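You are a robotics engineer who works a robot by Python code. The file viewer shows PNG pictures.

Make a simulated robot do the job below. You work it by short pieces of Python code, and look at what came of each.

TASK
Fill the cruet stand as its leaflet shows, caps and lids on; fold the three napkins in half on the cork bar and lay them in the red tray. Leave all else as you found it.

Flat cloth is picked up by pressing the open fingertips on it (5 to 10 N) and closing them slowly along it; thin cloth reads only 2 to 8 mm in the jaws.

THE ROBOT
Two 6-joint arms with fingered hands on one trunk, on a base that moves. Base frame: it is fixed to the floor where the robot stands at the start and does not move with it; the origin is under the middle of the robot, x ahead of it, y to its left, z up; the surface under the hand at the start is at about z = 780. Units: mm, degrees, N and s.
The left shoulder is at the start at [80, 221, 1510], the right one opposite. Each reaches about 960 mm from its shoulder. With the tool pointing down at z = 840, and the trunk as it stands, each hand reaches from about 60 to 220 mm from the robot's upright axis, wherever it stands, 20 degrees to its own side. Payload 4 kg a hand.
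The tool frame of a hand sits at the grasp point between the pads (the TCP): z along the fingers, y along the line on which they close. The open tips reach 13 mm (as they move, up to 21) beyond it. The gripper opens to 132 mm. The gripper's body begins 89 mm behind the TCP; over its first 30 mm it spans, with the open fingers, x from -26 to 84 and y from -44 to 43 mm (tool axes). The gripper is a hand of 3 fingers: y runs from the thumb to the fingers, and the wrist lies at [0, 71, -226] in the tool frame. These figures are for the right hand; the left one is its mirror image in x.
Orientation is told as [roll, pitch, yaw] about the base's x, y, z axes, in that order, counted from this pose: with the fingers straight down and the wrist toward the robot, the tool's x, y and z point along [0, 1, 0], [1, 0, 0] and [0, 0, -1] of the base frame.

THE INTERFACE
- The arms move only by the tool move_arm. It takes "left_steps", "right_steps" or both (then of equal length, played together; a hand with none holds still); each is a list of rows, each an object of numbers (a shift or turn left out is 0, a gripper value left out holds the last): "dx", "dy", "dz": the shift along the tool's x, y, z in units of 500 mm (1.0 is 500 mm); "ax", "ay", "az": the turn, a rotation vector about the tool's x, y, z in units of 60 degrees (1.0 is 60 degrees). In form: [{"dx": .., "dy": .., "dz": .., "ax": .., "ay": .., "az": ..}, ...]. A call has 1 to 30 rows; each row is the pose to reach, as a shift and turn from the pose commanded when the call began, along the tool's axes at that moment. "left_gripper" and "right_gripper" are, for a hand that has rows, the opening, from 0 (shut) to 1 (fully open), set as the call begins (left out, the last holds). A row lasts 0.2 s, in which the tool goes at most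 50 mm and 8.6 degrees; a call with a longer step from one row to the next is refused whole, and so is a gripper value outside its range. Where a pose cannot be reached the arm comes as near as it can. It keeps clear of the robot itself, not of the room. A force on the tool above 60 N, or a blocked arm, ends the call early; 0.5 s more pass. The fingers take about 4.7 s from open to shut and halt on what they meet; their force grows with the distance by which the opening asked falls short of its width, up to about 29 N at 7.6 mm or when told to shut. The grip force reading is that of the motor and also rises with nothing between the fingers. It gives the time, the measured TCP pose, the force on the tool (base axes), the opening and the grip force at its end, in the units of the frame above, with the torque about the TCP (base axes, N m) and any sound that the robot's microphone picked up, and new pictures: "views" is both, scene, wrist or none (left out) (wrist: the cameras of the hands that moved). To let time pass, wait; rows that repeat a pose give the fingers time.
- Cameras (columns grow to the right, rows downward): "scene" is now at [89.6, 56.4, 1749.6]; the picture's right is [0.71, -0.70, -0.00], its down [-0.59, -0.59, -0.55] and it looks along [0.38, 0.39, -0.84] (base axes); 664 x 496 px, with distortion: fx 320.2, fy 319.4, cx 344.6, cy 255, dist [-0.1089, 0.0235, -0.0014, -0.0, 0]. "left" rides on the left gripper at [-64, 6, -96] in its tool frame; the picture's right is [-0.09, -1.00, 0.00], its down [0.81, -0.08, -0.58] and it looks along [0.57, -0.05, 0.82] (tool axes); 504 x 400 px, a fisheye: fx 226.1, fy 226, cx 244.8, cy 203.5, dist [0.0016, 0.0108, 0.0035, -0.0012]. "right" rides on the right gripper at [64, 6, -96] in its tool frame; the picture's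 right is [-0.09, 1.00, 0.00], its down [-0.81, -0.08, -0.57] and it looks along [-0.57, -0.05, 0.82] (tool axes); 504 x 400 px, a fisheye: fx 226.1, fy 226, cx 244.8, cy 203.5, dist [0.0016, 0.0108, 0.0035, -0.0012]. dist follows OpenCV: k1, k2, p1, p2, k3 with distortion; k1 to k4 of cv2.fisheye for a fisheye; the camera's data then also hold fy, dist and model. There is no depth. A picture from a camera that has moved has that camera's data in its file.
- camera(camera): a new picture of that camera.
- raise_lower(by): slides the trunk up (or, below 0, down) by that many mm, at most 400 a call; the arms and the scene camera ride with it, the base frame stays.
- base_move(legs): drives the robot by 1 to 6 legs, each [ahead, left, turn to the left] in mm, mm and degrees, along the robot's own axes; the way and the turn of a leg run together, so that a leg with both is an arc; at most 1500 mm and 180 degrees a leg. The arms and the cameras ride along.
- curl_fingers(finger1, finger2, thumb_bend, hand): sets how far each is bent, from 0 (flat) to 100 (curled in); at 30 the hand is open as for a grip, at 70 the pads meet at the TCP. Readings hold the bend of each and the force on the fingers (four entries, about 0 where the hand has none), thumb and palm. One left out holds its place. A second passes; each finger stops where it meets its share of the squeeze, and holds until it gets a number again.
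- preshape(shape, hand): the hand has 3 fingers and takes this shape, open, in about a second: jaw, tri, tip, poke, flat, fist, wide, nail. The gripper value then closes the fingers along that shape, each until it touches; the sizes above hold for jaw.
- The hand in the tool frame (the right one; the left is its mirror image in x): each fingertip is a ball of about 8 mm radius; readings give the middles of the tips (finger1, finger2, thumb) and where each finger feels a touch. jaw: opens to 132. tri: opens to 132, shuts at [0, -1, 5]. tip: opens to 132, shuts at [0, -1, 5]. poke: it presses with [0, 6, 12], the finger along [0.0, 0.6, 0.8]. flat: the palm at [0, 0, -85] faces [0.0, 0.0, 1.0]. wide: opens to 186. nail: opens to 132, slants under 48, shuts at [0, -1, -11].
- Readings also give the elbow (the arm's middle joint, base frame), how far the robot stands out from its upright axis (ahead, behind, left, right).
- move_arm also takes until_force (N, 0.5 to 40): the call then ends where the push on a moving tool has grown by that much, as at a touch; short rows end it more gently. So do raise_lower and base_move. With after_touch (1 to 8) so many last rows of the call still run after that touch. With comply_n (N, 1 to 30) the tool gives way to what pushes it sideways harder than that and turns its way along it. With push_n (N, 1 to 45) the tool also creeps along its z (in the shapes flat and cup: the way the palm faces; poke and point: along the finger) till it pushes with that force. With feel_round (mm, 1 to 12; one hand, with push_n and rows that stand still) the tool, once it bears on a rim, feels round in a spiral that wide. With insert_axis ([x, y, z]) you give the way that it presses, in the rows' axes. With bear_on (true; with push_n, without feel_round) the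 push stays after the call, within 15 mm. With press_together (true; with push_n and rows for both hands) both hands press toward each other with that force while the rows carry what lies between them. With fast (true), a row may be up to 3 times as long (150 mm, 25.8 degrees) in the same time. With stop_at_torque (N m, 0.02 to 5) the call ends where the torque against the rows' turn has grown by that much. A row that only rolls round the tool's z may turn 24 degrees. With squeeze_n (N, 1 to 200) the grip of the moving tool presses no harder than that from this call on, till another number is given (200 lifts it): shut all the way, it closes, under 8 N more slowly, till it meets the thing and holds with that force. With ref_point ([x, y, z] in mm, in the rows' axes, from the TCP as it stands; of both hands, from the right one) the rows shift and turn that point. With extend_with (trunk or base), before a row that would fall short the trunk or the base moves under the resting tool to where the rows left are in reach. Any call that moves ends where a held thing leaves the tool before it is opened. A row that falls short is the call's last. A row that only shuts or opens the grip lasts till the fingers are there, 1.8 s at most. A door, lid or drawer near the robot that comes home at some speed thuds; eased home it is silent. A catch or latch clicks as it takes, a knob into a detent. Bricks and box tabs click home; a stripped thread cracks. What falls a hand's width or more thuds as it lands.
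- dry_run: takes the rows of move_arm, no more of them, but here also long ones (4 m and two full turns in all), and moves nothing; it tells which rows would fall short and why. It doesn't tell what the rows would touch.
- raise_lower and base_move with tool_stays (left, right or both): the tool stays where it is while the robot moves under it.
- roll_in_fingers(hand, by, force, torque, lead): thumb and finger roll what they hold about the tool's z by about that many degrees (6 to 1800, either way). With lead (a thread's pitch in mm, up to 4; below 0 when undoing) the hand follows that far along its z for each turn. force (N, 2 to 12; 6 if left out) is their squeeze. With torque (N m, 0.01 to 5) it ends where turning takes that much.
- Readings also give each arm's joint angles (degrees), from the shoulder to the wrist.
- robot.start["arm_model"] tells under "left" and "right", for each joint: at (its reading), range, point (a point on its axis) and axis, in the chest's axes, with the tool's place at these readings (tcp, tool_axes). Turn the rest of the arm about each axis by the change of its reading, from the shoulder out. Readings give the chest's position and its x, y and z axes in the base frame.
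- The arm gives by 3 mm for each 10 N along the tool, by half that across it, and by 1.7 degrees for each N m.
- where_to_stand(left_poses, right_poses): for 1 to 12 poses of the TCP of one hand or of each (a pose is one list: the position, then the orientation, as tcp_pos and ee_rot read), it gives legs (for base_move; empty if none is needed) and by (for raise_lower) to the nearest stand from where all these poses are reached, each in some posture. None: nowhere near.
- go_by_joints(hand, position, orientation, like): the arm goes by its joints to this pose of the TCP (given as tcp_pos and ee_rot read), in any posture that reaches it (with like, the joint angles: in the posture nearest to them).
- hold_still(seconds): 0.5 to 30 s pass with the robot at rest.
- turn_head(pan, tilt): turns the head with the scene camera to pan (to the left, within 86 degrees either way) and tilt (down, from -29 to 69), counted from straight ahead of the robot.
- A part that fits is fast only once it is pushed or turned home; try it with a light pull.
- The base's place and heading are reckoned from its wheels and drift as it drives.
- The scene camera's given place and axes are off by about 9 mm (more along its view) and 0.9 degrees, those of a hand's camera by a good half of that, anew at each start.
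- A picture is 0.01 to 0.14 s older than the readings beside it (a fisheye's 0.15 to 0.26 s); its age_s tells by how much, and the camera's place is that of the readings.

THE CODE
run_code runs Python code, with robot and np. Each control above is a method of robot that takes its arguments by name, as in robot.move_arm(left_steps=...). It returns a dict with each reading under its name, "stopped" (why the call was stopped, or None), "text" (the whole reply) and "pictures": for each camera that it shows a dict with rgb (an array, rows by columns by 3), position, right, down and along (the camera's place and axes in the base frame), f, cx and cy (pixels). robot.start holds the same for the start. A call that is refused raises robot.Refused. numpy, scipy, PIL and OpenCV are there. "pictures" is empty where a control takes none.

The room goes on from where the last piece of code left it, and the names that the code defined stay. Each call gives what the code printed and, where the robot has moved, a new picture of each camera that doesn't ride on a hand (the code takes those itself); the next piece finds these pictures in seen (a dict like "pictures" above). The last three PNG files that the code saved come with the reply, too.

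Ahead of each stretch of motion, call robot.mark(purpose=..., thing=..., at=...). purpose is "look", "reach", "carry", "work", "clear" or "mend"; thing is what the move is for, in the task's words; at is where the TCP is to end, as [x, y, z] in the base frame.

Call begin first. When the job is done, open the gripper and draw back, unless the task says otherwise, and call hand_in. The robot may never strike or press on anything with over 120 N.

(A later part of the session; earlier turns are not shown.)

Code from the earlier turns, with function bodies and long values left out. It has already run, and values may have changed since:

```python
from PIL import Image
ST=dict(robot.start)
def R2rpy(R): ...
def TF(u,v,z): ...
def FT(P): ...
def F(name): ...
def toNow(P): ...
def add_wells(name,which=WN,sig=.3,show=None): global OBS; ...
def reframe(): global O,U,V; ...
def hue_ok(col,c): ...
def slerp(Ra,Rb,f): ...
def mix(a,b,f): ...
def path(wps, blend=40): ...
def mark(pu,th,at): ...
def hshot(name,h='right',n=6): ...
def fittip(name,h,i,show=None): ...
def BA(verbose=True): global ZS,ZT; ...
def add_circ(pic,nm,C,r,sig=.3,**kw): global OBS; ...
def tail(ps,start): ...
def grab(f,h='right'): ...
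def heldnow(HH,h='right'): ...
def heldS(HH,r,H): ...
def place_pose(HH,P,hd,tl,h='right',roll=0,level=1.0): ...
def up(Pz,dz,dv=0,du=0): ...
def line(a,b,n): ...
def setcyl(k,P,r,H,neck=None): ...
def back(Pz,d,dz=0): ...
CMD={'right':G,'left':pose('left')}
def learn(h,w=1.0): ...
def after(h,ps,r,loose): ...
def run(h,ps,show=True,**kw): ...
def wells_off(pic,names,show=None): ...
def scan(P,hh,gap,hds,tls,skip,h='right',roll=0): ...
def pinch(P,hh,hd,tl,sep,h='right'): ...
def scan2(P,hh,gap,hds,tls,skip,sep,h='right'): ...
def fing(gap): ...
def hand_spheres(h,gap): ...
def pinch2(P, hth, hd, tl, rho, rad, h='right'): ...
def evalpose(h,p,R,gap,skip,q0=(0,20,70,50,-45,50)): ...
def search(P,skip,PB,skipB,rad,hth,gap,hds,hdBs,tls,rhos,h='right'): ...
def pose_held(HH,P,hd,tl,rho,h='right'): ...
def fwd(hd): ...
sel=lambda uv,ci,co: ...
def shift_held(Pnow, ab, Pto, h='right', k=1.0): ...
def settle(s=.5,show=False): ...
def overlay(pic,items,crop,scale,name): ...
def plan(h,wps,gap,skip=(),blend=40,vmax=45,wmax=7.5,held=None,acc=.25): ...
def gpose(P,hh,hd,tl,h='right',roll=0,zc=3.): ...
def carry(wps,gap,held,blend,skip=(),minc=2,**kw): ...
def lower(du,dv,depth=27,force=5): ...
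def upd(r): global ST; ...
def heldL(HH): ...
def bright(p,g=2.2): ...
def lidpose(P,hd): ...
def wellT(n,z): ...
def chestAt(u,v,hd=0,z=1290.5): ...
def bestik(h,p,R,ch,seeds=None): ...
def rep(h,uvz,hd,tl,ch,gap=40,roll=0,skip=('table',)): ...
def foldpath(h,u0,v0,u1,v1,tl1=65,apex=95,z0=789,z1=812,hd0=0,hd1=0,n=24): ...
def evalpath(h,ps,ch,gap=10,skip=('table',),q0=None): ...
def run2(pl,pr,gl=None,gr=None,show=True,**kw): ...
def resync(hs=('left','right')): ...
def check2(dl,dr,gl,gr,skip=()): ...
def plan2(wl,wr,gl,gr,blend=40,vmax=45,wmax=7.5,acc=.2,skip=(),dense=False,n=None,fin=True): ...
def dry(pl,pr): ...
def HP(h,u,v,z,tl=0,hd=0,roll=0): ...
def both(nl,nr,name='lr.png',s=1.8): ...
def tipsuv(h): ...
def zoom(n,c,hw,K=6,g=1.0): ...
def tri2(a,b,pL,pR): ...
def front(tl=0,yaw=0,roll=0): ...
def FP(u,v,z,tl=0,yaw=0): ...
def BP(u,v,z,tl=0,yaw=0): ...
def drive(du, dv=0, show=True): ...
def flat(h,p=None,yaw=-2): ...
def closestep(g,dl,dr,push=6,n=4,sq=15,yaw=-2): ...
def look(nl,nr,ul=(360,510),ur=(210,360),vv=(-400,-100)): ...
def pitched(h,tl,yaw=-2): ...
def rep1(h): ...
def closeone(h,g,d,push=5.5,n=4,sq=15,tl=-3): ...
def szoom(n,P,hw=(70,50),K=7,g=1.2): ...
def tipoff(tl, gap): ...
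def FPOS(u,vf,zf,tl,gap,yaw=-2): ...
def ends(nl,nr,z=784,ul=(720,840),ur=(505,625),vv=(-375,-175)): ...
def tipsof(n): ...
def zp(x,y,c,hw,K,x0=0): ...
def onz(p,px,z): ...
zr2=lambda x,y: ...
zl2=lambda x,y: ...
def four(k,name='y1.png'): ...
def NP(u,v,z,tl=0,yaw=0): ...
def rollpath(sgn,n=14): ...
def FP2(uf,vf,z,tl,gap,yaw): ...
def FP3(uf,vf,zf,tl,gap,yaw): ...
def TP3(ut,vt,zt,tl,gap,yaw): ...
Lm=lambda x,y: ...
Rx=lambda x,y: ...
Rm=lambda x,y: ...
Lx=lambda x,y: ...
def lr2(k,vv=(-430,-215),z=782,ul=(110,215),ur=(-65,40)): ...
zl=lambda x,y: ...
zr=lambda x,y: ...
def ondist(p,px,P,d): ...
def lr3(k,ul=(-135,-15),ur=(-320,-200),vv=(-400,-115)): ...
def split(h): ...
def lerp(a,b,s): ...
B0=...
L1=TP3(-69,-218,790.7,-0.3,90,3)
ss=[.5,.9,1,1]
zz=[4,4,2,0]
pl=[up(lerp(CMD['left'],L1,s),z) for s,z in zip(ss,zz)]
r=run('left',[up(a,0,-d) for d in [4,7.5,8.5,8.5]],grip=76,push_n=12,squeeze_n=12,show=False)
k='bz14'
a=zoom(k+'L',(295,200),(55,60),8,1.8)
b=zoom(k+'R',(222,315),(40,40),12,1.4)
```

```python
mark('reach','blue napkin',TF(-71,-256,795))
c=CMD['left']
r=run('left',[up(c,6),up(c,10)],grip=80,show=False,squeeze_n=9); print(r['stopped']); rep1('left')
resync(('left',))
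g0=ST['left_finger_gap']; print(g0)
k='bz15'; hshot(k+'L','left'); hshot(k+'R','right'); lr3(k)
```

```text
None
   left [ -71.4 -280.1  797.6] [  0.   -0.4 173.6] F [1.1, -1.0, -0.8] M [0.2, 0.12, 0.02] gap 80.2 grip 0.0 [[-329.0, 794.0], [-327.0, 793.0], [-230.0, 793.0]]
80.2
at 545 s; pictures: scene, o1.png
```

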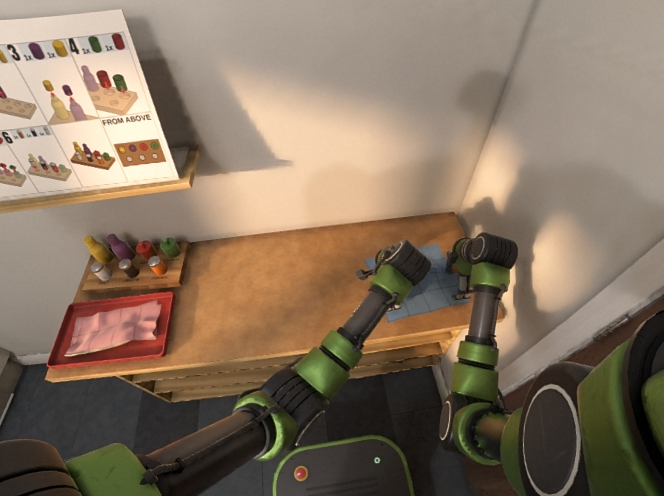

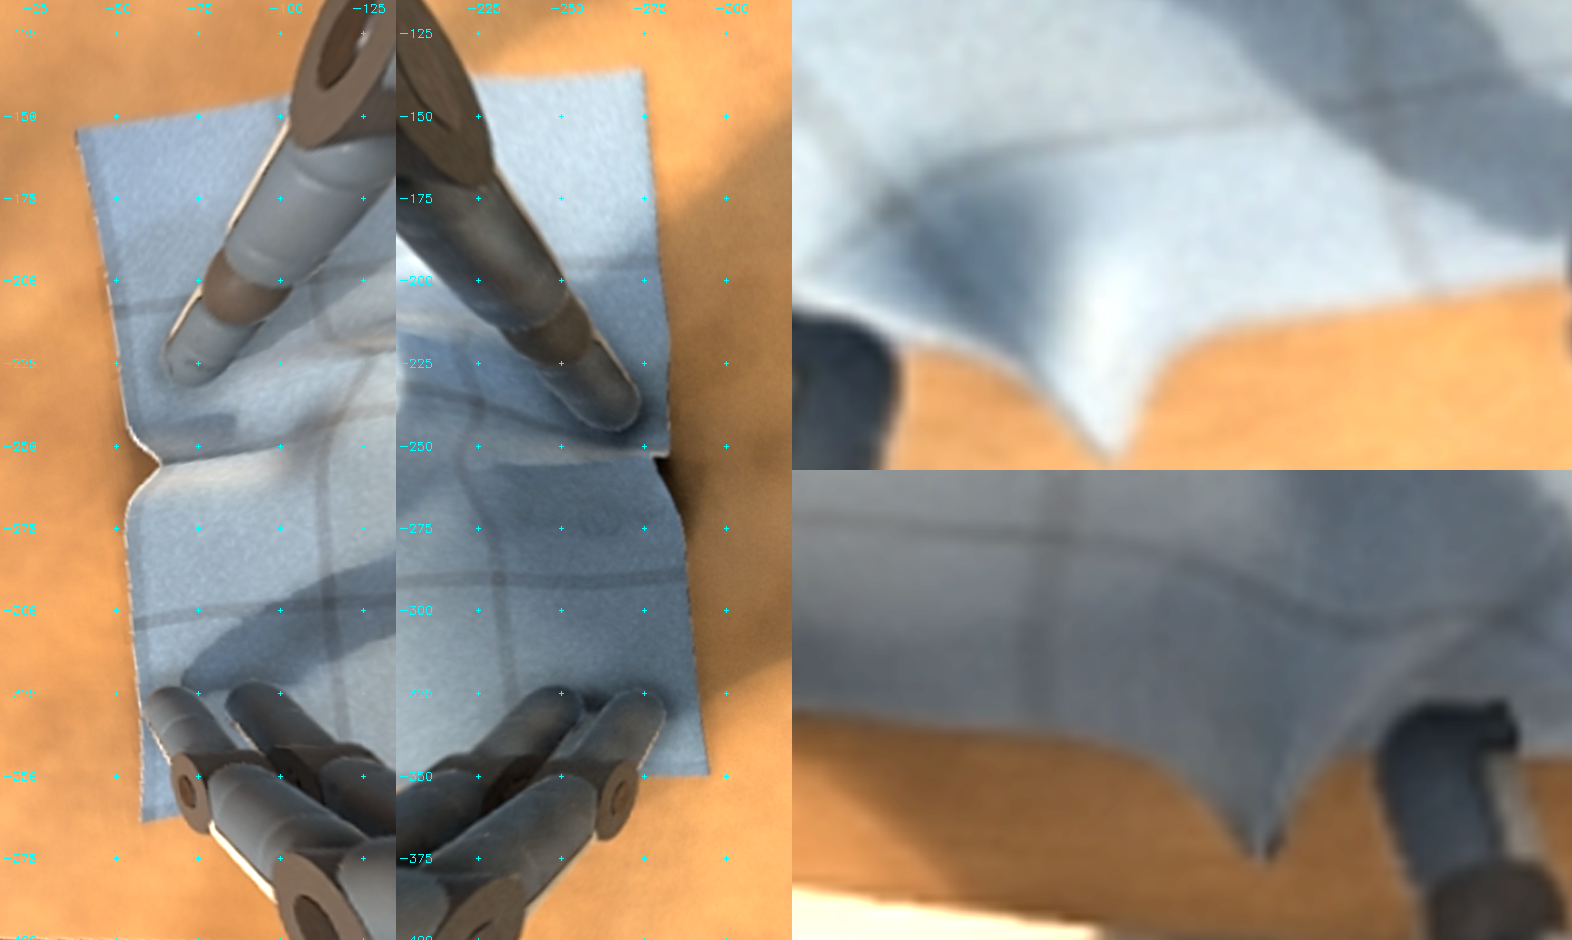

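```python
L1=BP(-70.5,-256.5,795.3,-0.3,3)
n=11
ss=[(i+1)/n for i in range(n)]+[1]; zz=[0.8,1.5,2,2.5,3,3,3,3,3,2.5,1,0]
pl=[up(lerp(CMD['left'],L1,s),z) for s,z in zip(ss,zz)]
check2([CMD['left']]+pl,[CMD['right']]*13,80,75)
r=run('left',pl,grip=22,show=False,squeeze_n=9); print(r['stopped']); rep1('left')
k='bz16'; hshot(k+'L','left'); hshot(k+'R','right'); lr3(k)
a=zoom(k+'L',(245,190),(55,60),8,1.8); b=zoom(k+'R',(222,315),(40,40),12,1.4)
Image.fromarray(np.hstack([a,b])).save('y1.png')
```

```text
left 4 rows; ik err 0.0 clear [('table', 3), ('wall', 190), ('side', 246), ('trN', 359)] q end [-46.0, 32.0, 70.0, -30.0, -76.0, -129.0] min|j6| 76.0 margin 37 max dq 1.8
right 4 rows; ik err 0.0 clear [('table', 2), ('side', 17), ('wall', 217), ('shelf', 599)] q end [24.0, 6.0, 107.0, 15.0, -77.0, 159.0] min|j6| 77.0 margin 13 max dq 0.0
 arm gap 79.2
None
   left [ -70.7 -256.7  795.5] [  0.   -0.4 173.1] F [0.9, -1.0, 0.1] M [0.13, 0.05, 0.02] gap 22.5 grip 0.1 [[-276.0, 790.0], [-275.0, 790.0], [-237.0, 791.0]]
at 547 s; pictures: scene, o1.png, y1.png
```

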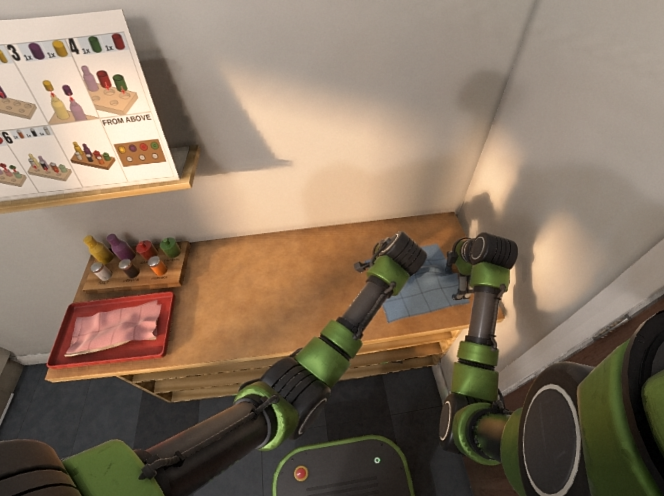

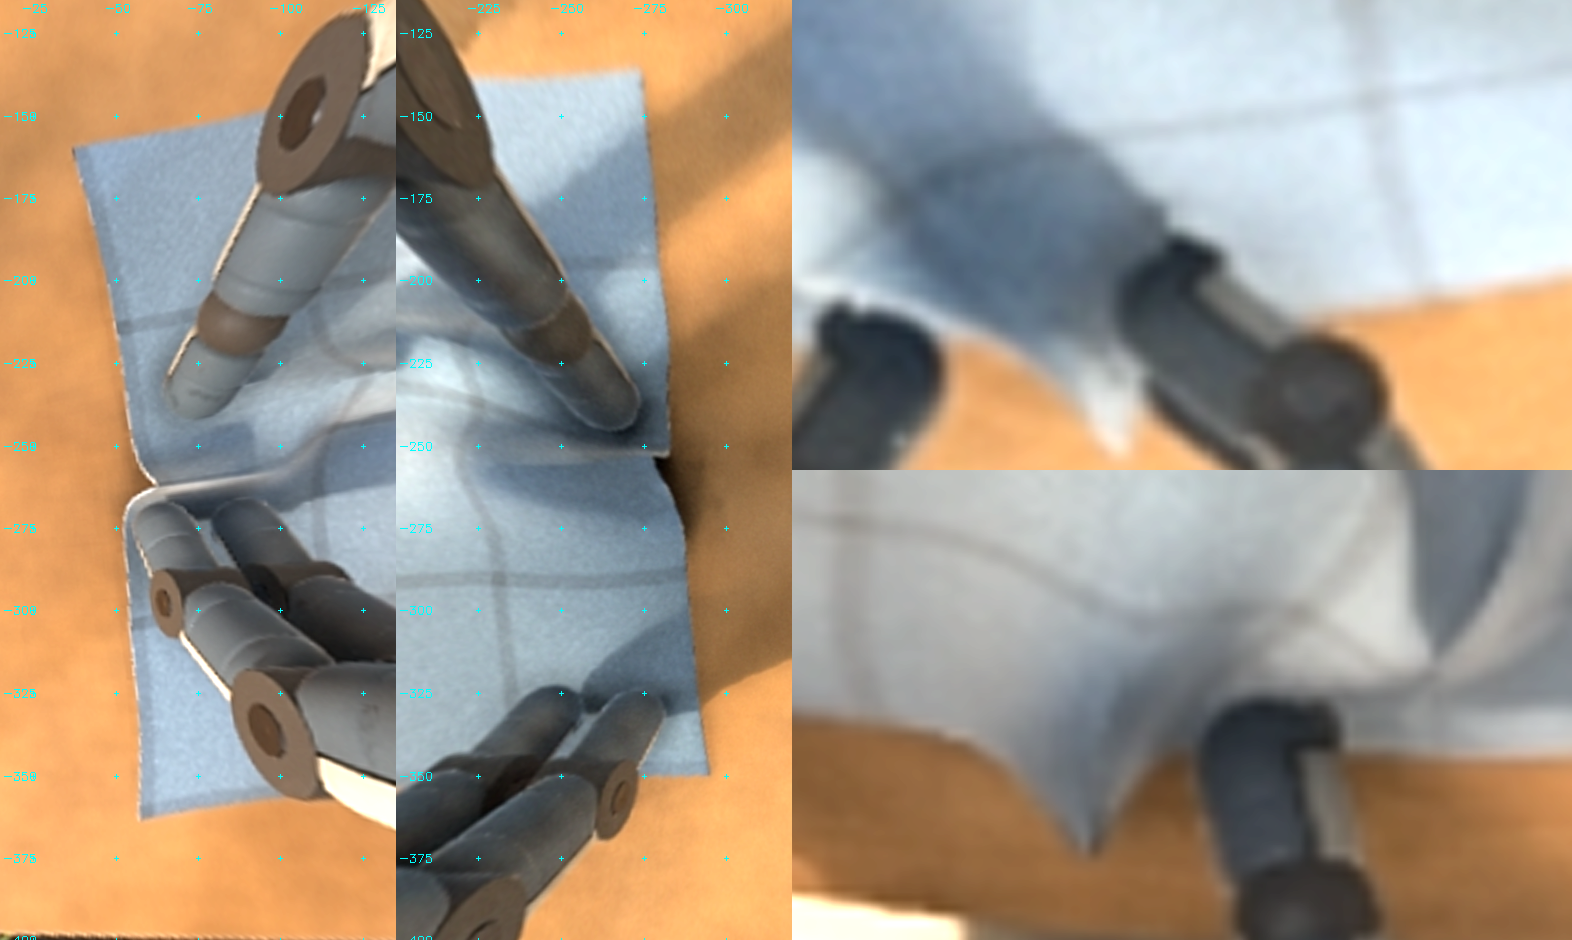

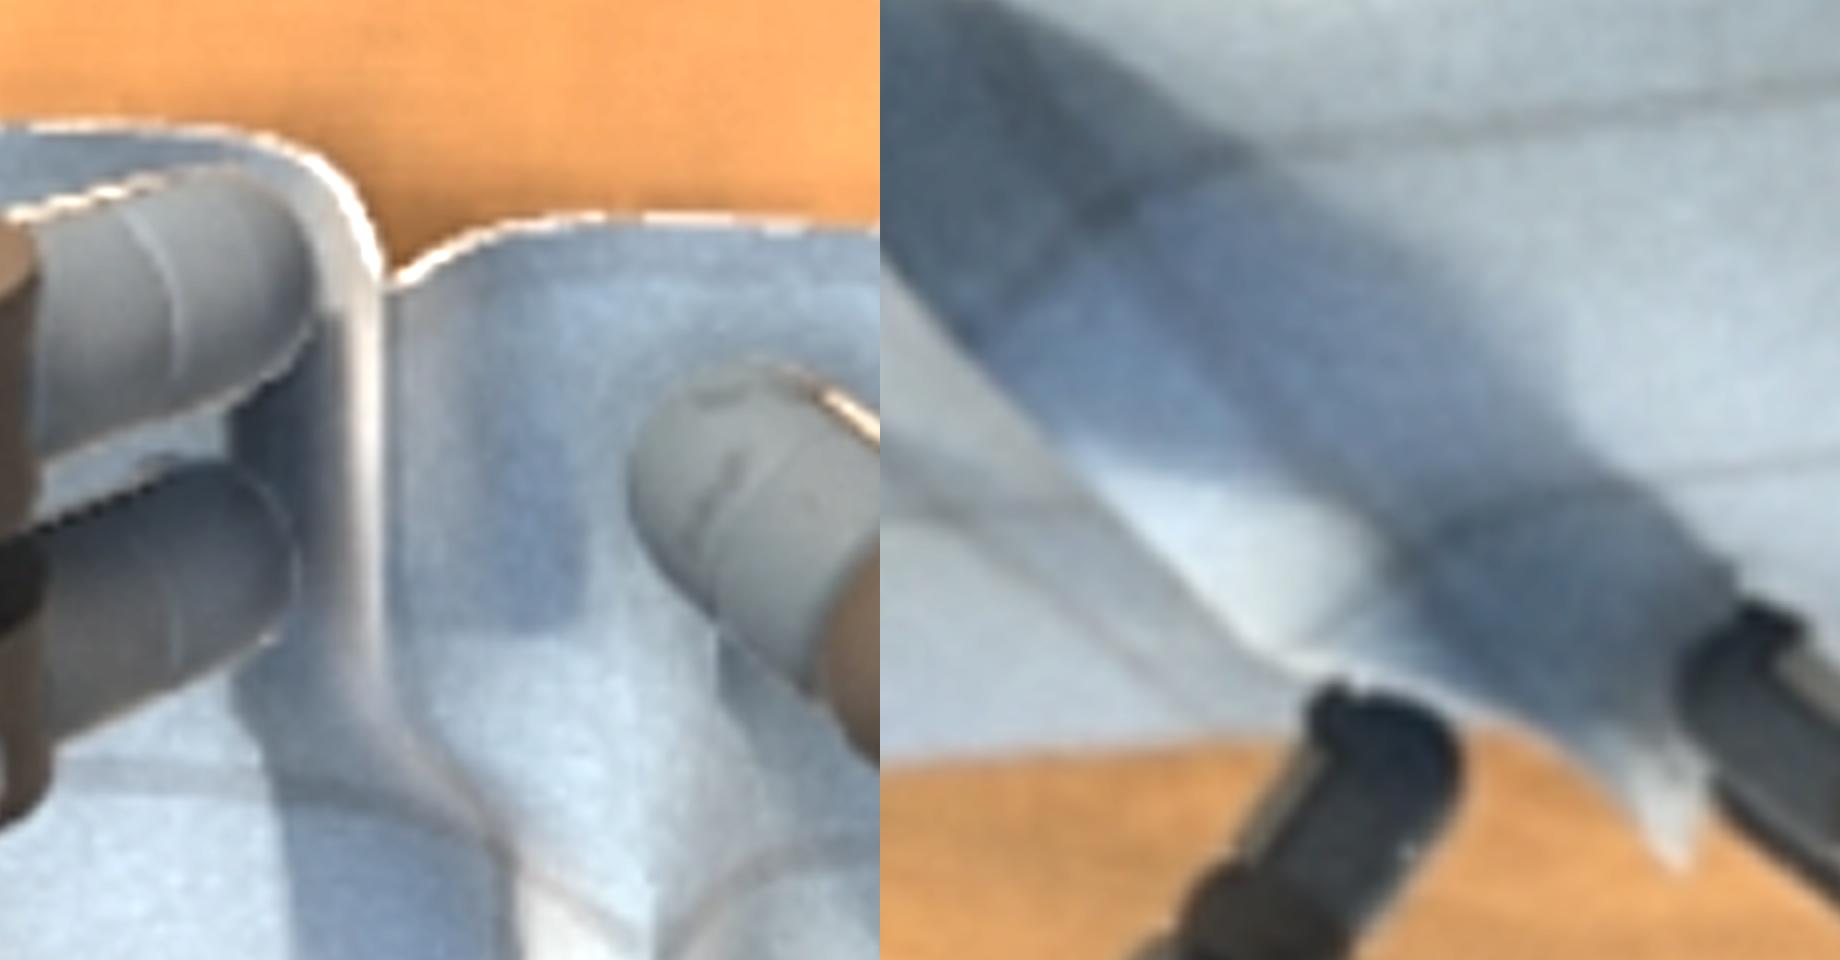

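```python
mark('work','blue napkin',TF(-70.7,-261,795.5))
c=CMD['left']
r=run('left',[up(c,z,-d) for d,z in zip([2,4,4.5,4.5,4.5,4.5,4.5],[1,1.5,1,0.3,0,0,0])],grip=0,show=False,squeeze_n=8); print(r['stopped']); rep1('left'); print(ST['left_fingertips'],ST.get('left_touch'))
k='bz17'; hshot(k+'L','left'); hshot(k+'R','right'); lr3(k)
a=zoom(k+'L',(245,190),(55,60),8,1.8); b=zoom(k+'R',(222,315),(40,40),12,1.4)
Image.fromarray(np.hstack([a,b])).save('y1.png')
```

```text
None
   left [ -71.1 -261.1  796.1] [-1.000e-01 -4.000e-01  1.731e+02] F [0.6, -0.5, 1.6] M [0.17, 0.12, 0.03] gap 0.0 grip 7.7 [[-267.0, 790.0], [-265.0, 790.0], [-252.0, 791.0]]
[[-12.6, 5.6, 5.7], [12.3, 4.4, 6.6], [0.0, -8.8, 5.1]] [None, None, [1.3, -9.9, 15.5]]
at 549 s; pictures: scene, o1.png, y1.png
```

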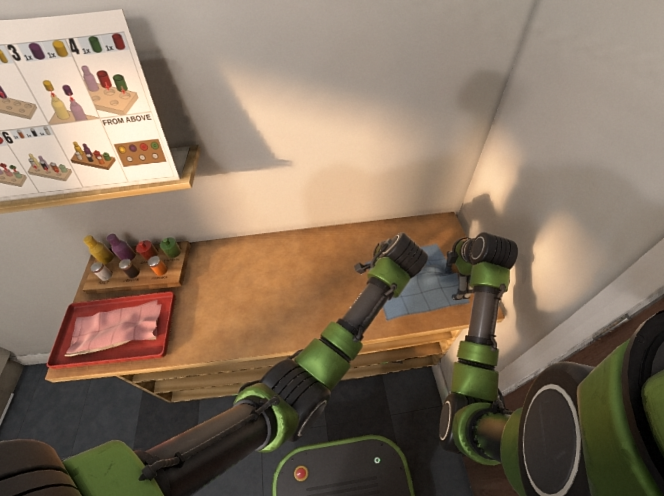

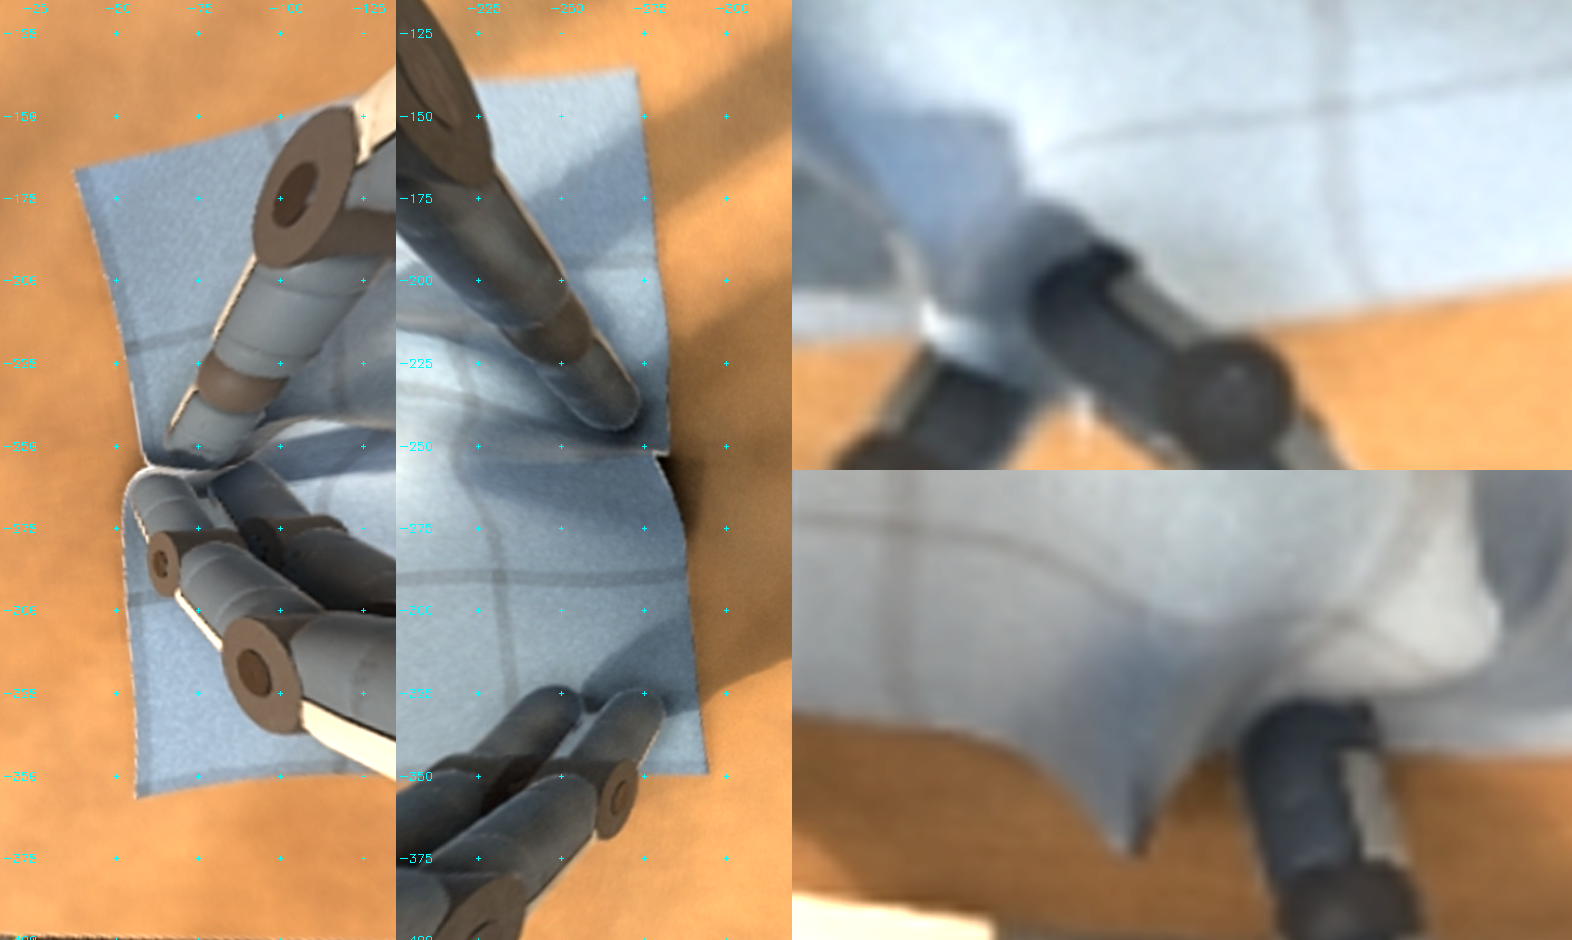

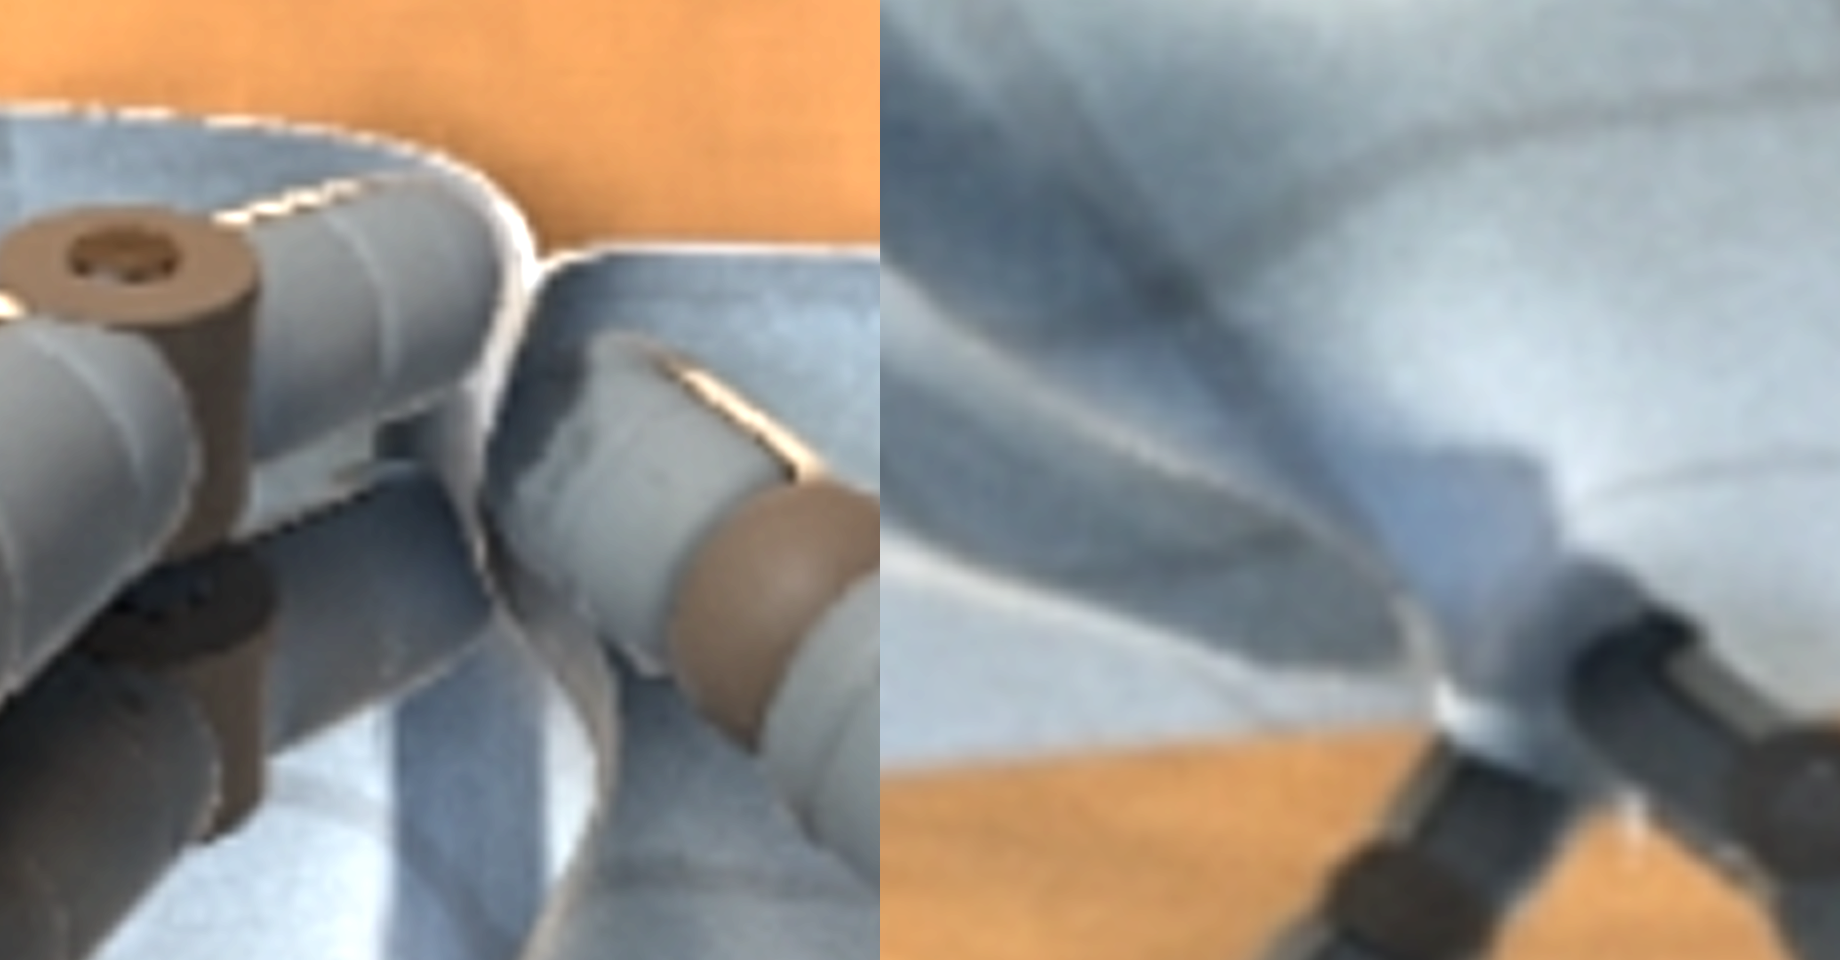

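```python
mark('mend','blue napkin',TF(-267,-295,794))
resync(('right',))
b=pitched('right',-0.1,-2)
r=run('right',[b]*4,push_n=12,squeeze_n=12,show=False); print(r['stopped']); rep1('right'); split('right')
if not r['stopped']:
    b=pitched('right',-0.1,-2)
    r=run('right',[up(b,0,-d,0.05*d) for d in [3,6,9,11,11.5,11.5]],grip=97,push_n=12,squeeze_n=12,show=False); print(r['stopped'])
for h in('left','right'): rep1(h); split(h); print(FT(CMD[h][0]),R2rpy(CMD[h][1]).round(1))
k='bz18'; hshot(k+'L','left'); hshot(k+'R','right'); both(k+'L',k+'R'); lr3(k)
```

```text
None
   right [-267.5 -283.9  794.2] [ 1.000e-01 -2.000e-01  1.683e+02] F [-1.3, 0.2, 11.4] M [-0.01, 0.11, 0.01] gap 72.7 grip 0.6 [[-329.0, 790.0], [-328.0, 789.0], [-239.0, 791.0]]
right Fz 11.0 load centre v 0.7 half span 49.35
None
   left [ -71.  -261.2  796.1] [  0.   -0.4 173.1] F [1.2, -0.6, 1.8] M [0.14, 0.1, 0.02] gap 0.0 grip 8.3 [[-268.0, 790.0], [-265.0, 790.0], [-252.0, 791.0]]
left Fz 3.3 load centre v -16.0 half span 13.0
[ -70.6 -261.1  795.4] [  0.   -0.3 173.2]
   right [-267.5 -294.1  793.2] [ 1.000e-01 -4.000e-01  1.683e+02] F [1.6, -2.1, 11.9] M [0.18, 0.27, 0.06] gap 98.4 grip 10.4 [[-360.0, 789.0], [-352.0, 790.0], [-237.0, 788.0]]
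right Fz 11.5 load centre v -19.8 half span 62.2
[-267.5 -294.1  793.2] [ 0.000e+00 -1.000e-01  1.683e+02]
at 552 s; pictures: scene, lr.png, o1.png
```

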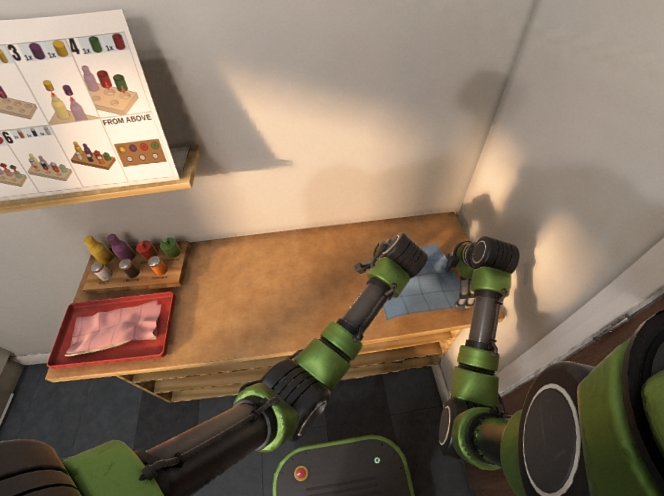

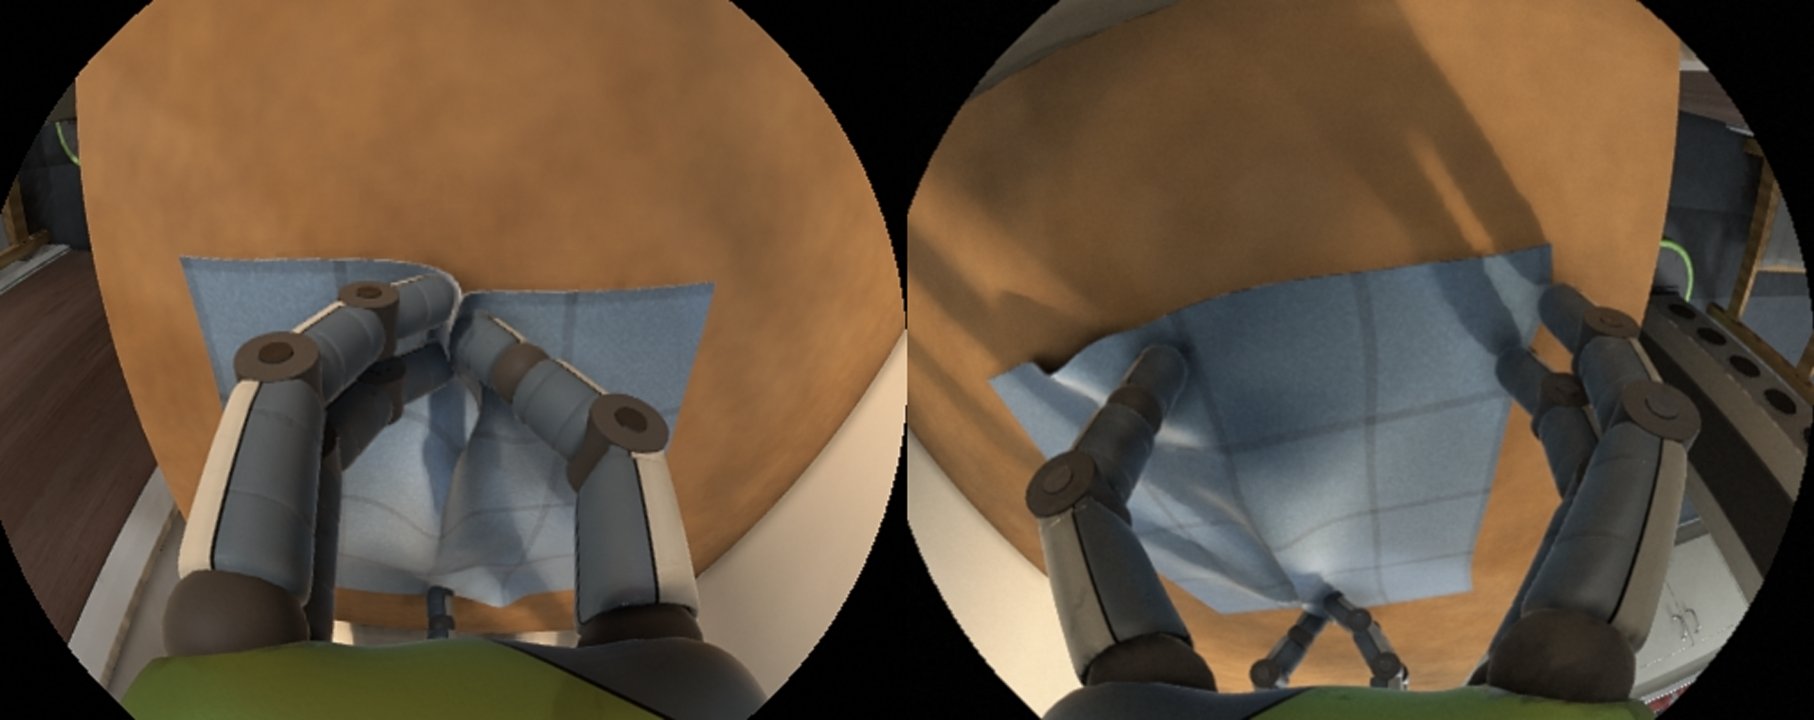

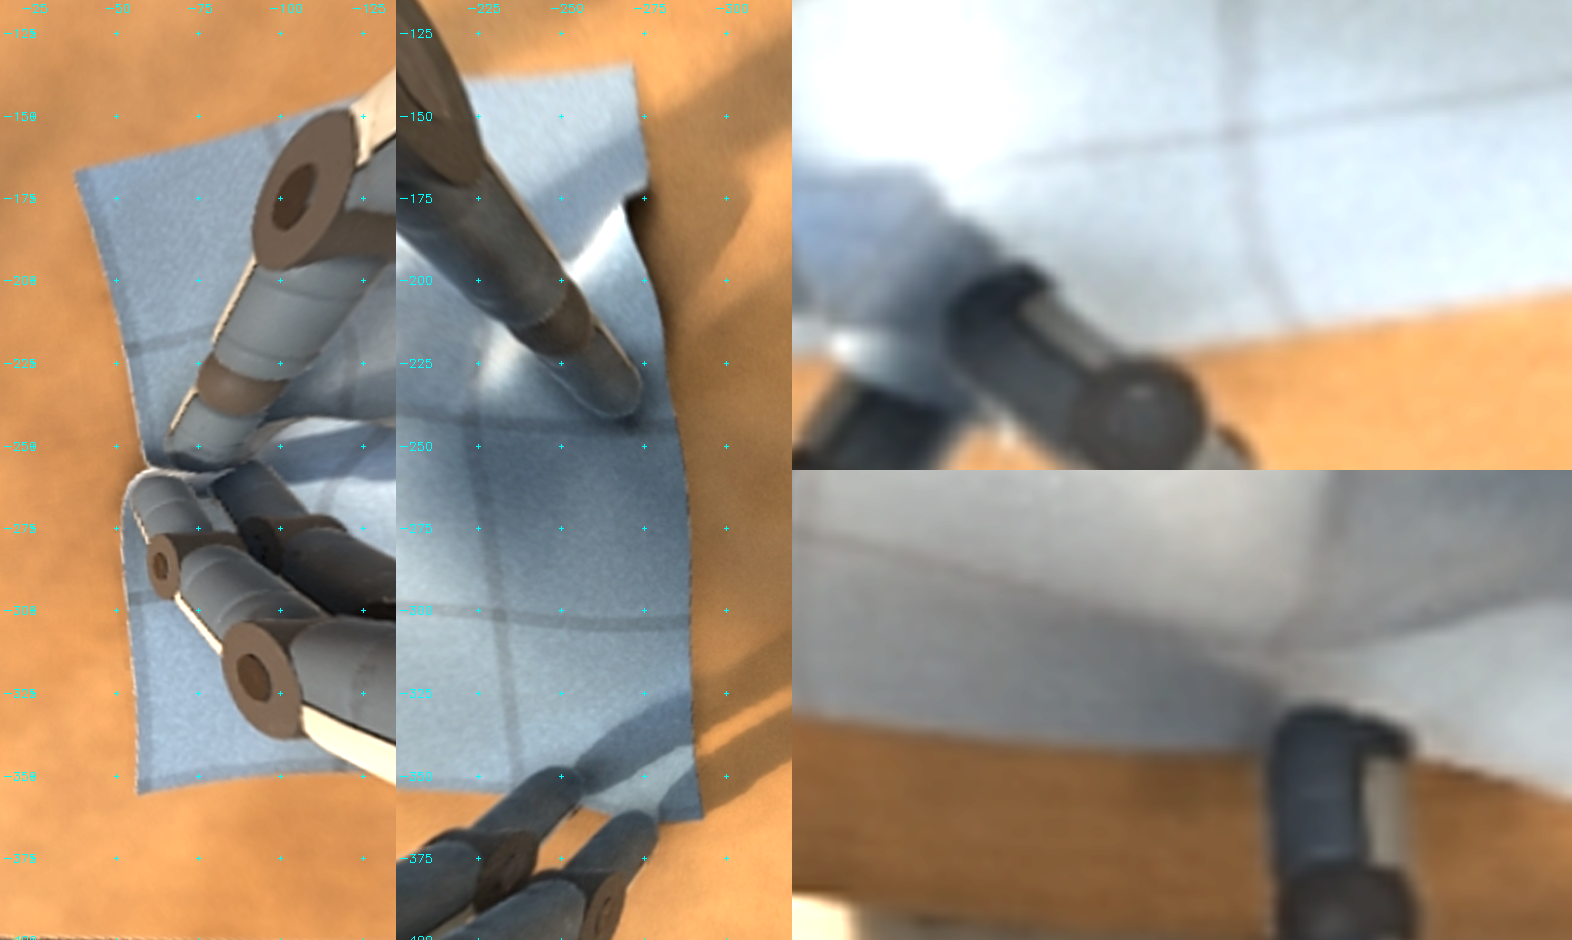

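```python
mark('reach','blue napkin',TF(-268,-271,795))
c=CMD['right']
r=run('right',[up(c,8),up(c,14),up(c,17)],grip=101,show=False); print(r['stopped']); rep1('right')
resync(('right',))
k='bz19'; hshot(k+'L','left'); hshot(k+'R','right'); both(k+'L',k+'R'); lr3(k)
```

```text
None
   right [-267.1 -295.5  805.6] [1.000e-01 0.000e+00 1.683e+02] F [-0.1, -1.0, -1.1] M [0.12, -0.07, 0.02] gap 102.6 grip 0.1 [[-354.0, 800.0], [-354.0, 801.0], [-236.0, 802.0]]
at 553 s; pictures: scene, lr.png, o1.png
```

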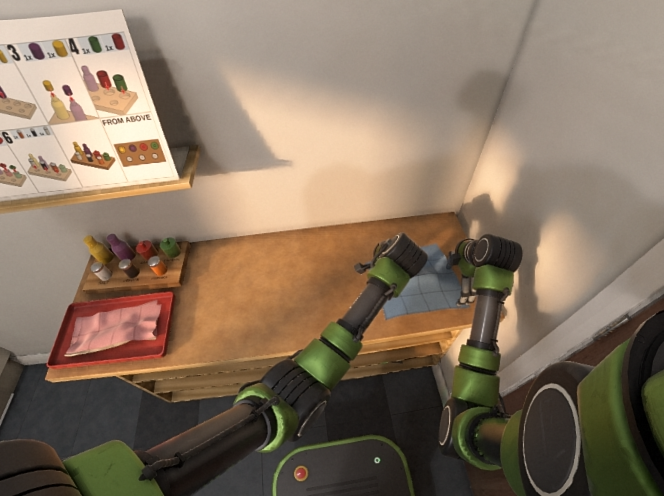

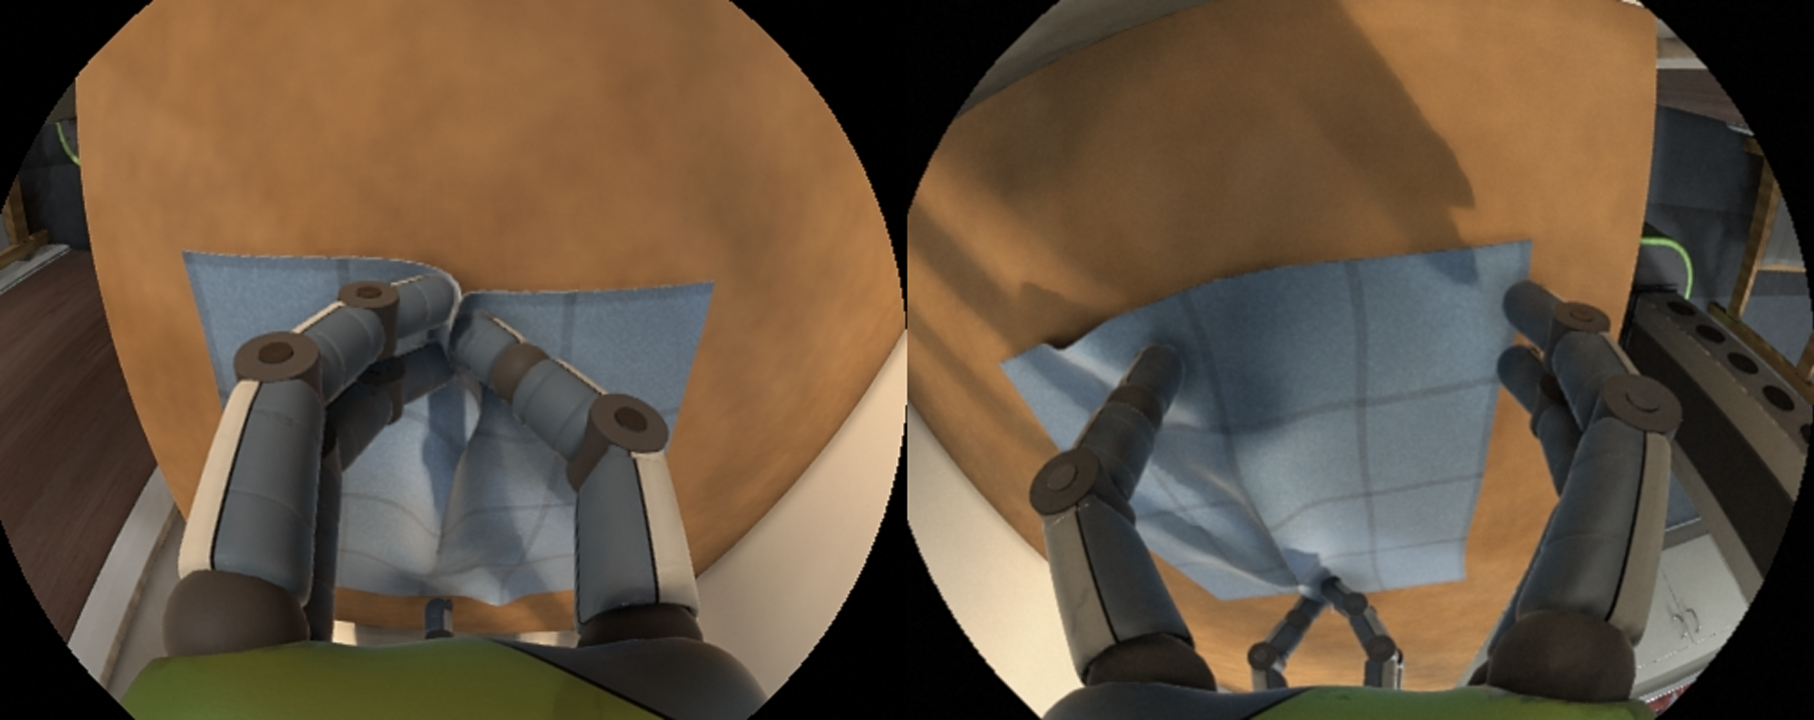

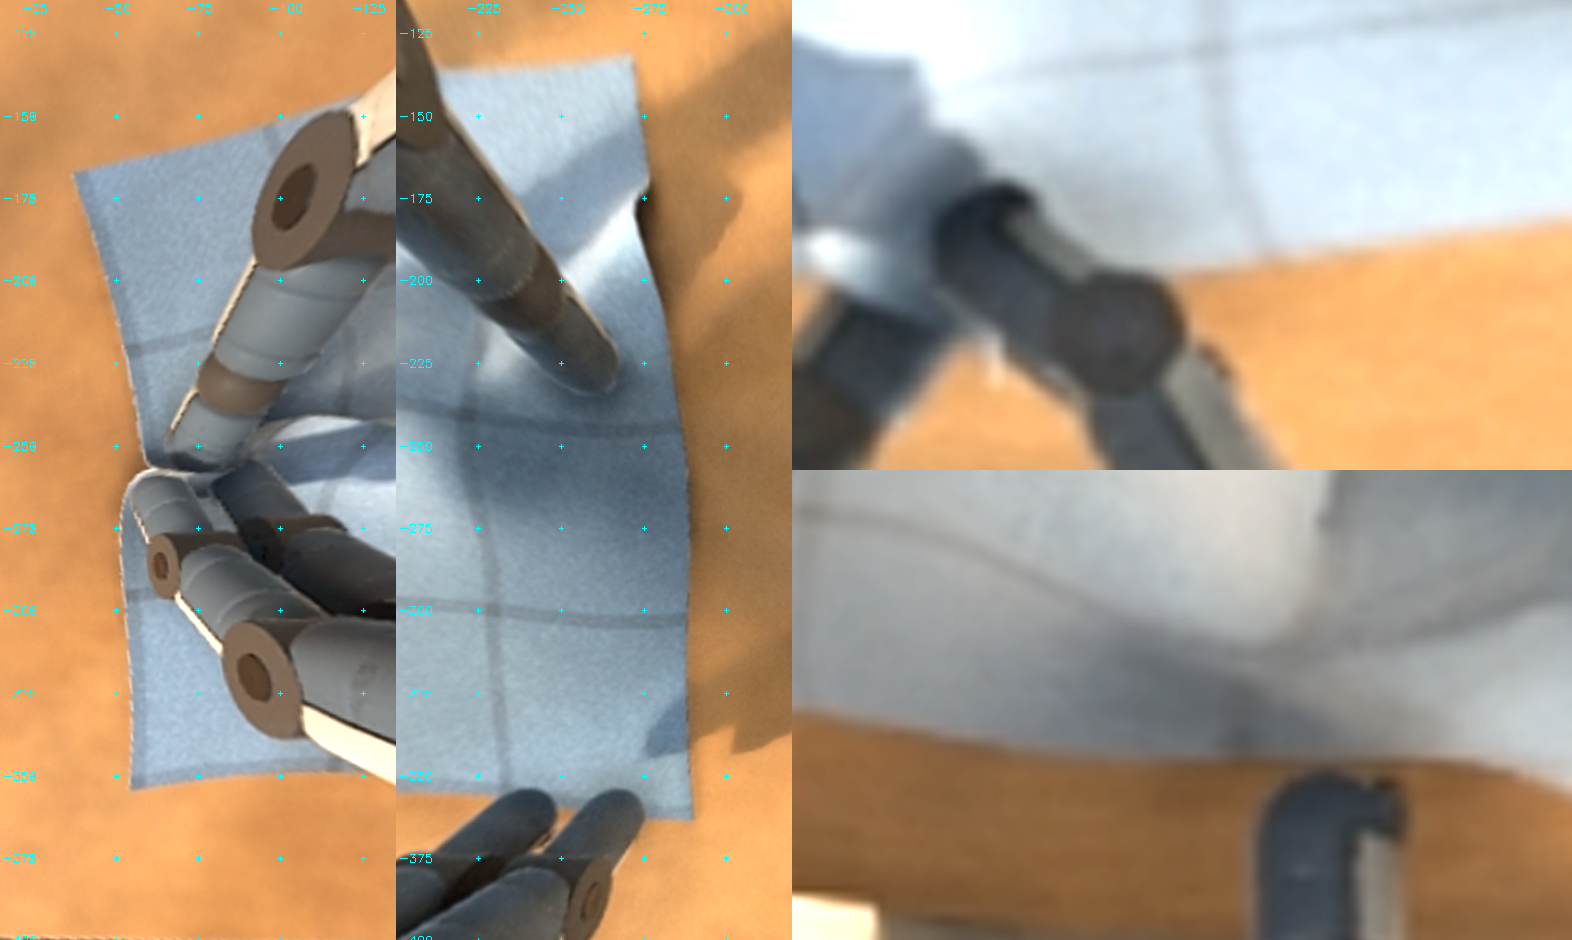

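```python
B0['right']=(np.array(ST['right_wrist_force']),np.array(ST['right_moment']))
R1=BP(-266.5,-248.3,795.3,-0.5,-2)
mark('reach','blue napkin',R1[0])
n=11
ss=[(i+1)/n for i in range(n)]+[1,1]; 
zabs=[806.5,807,807,807,807,807,807,807,807,806,803,798.5,795.3]
pr=[]
for s,z in zip(ss,zabs):
    p=lerp(CMD['right'],R1,s); pr.append(up(p,z-p[0][2]))
check2([CMD['left']]*14,[CMD['right']]+pr,2,100)
r=run('right',pr,grip=42,show=False,squeeze_n=12); print(r['stopped']); rep1('right'); split('right')
k='bz20'; hshot(k+'L','left'); hshot(k+'R','right'); both(k+'L',k+'R'); lr3(k)
```

```text
left 8 rows; ik err 0.0 clear [('table', 3), ('wall', 208), ('side', 248), ('trN', 360)] q end [-47.0, 31.0, 70.0, -30.0, -76.0, -129.0] min|j6| 76.0 margin 39 max dq 0.0
right 8 rows; ik err 0.0 clear [('table', 3), ('side', 18), ('wall', 181), ('shelf', 586)] q end [22.0, 11.0, 101.0, 13.0, -75.0, 160.0] min|j6| 75.0 margin 12 max dq 1.7
 arm gap 75.3
None
   right [-266.2 -247.6  795.8] [  0.   -0.6 168.3] F [0.2, -1.0, 2.0] M [0.07, 0.03, 0.03] gap 40.0 grip 0.1 [[-277.0, 790.0], [-276.0, 791.0], [-218.0, 790.0]]
right Fz 3.1 load centre v -30.4 half span 33.0
at 556 s; pictures: scene, lr.png, o1.png
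```

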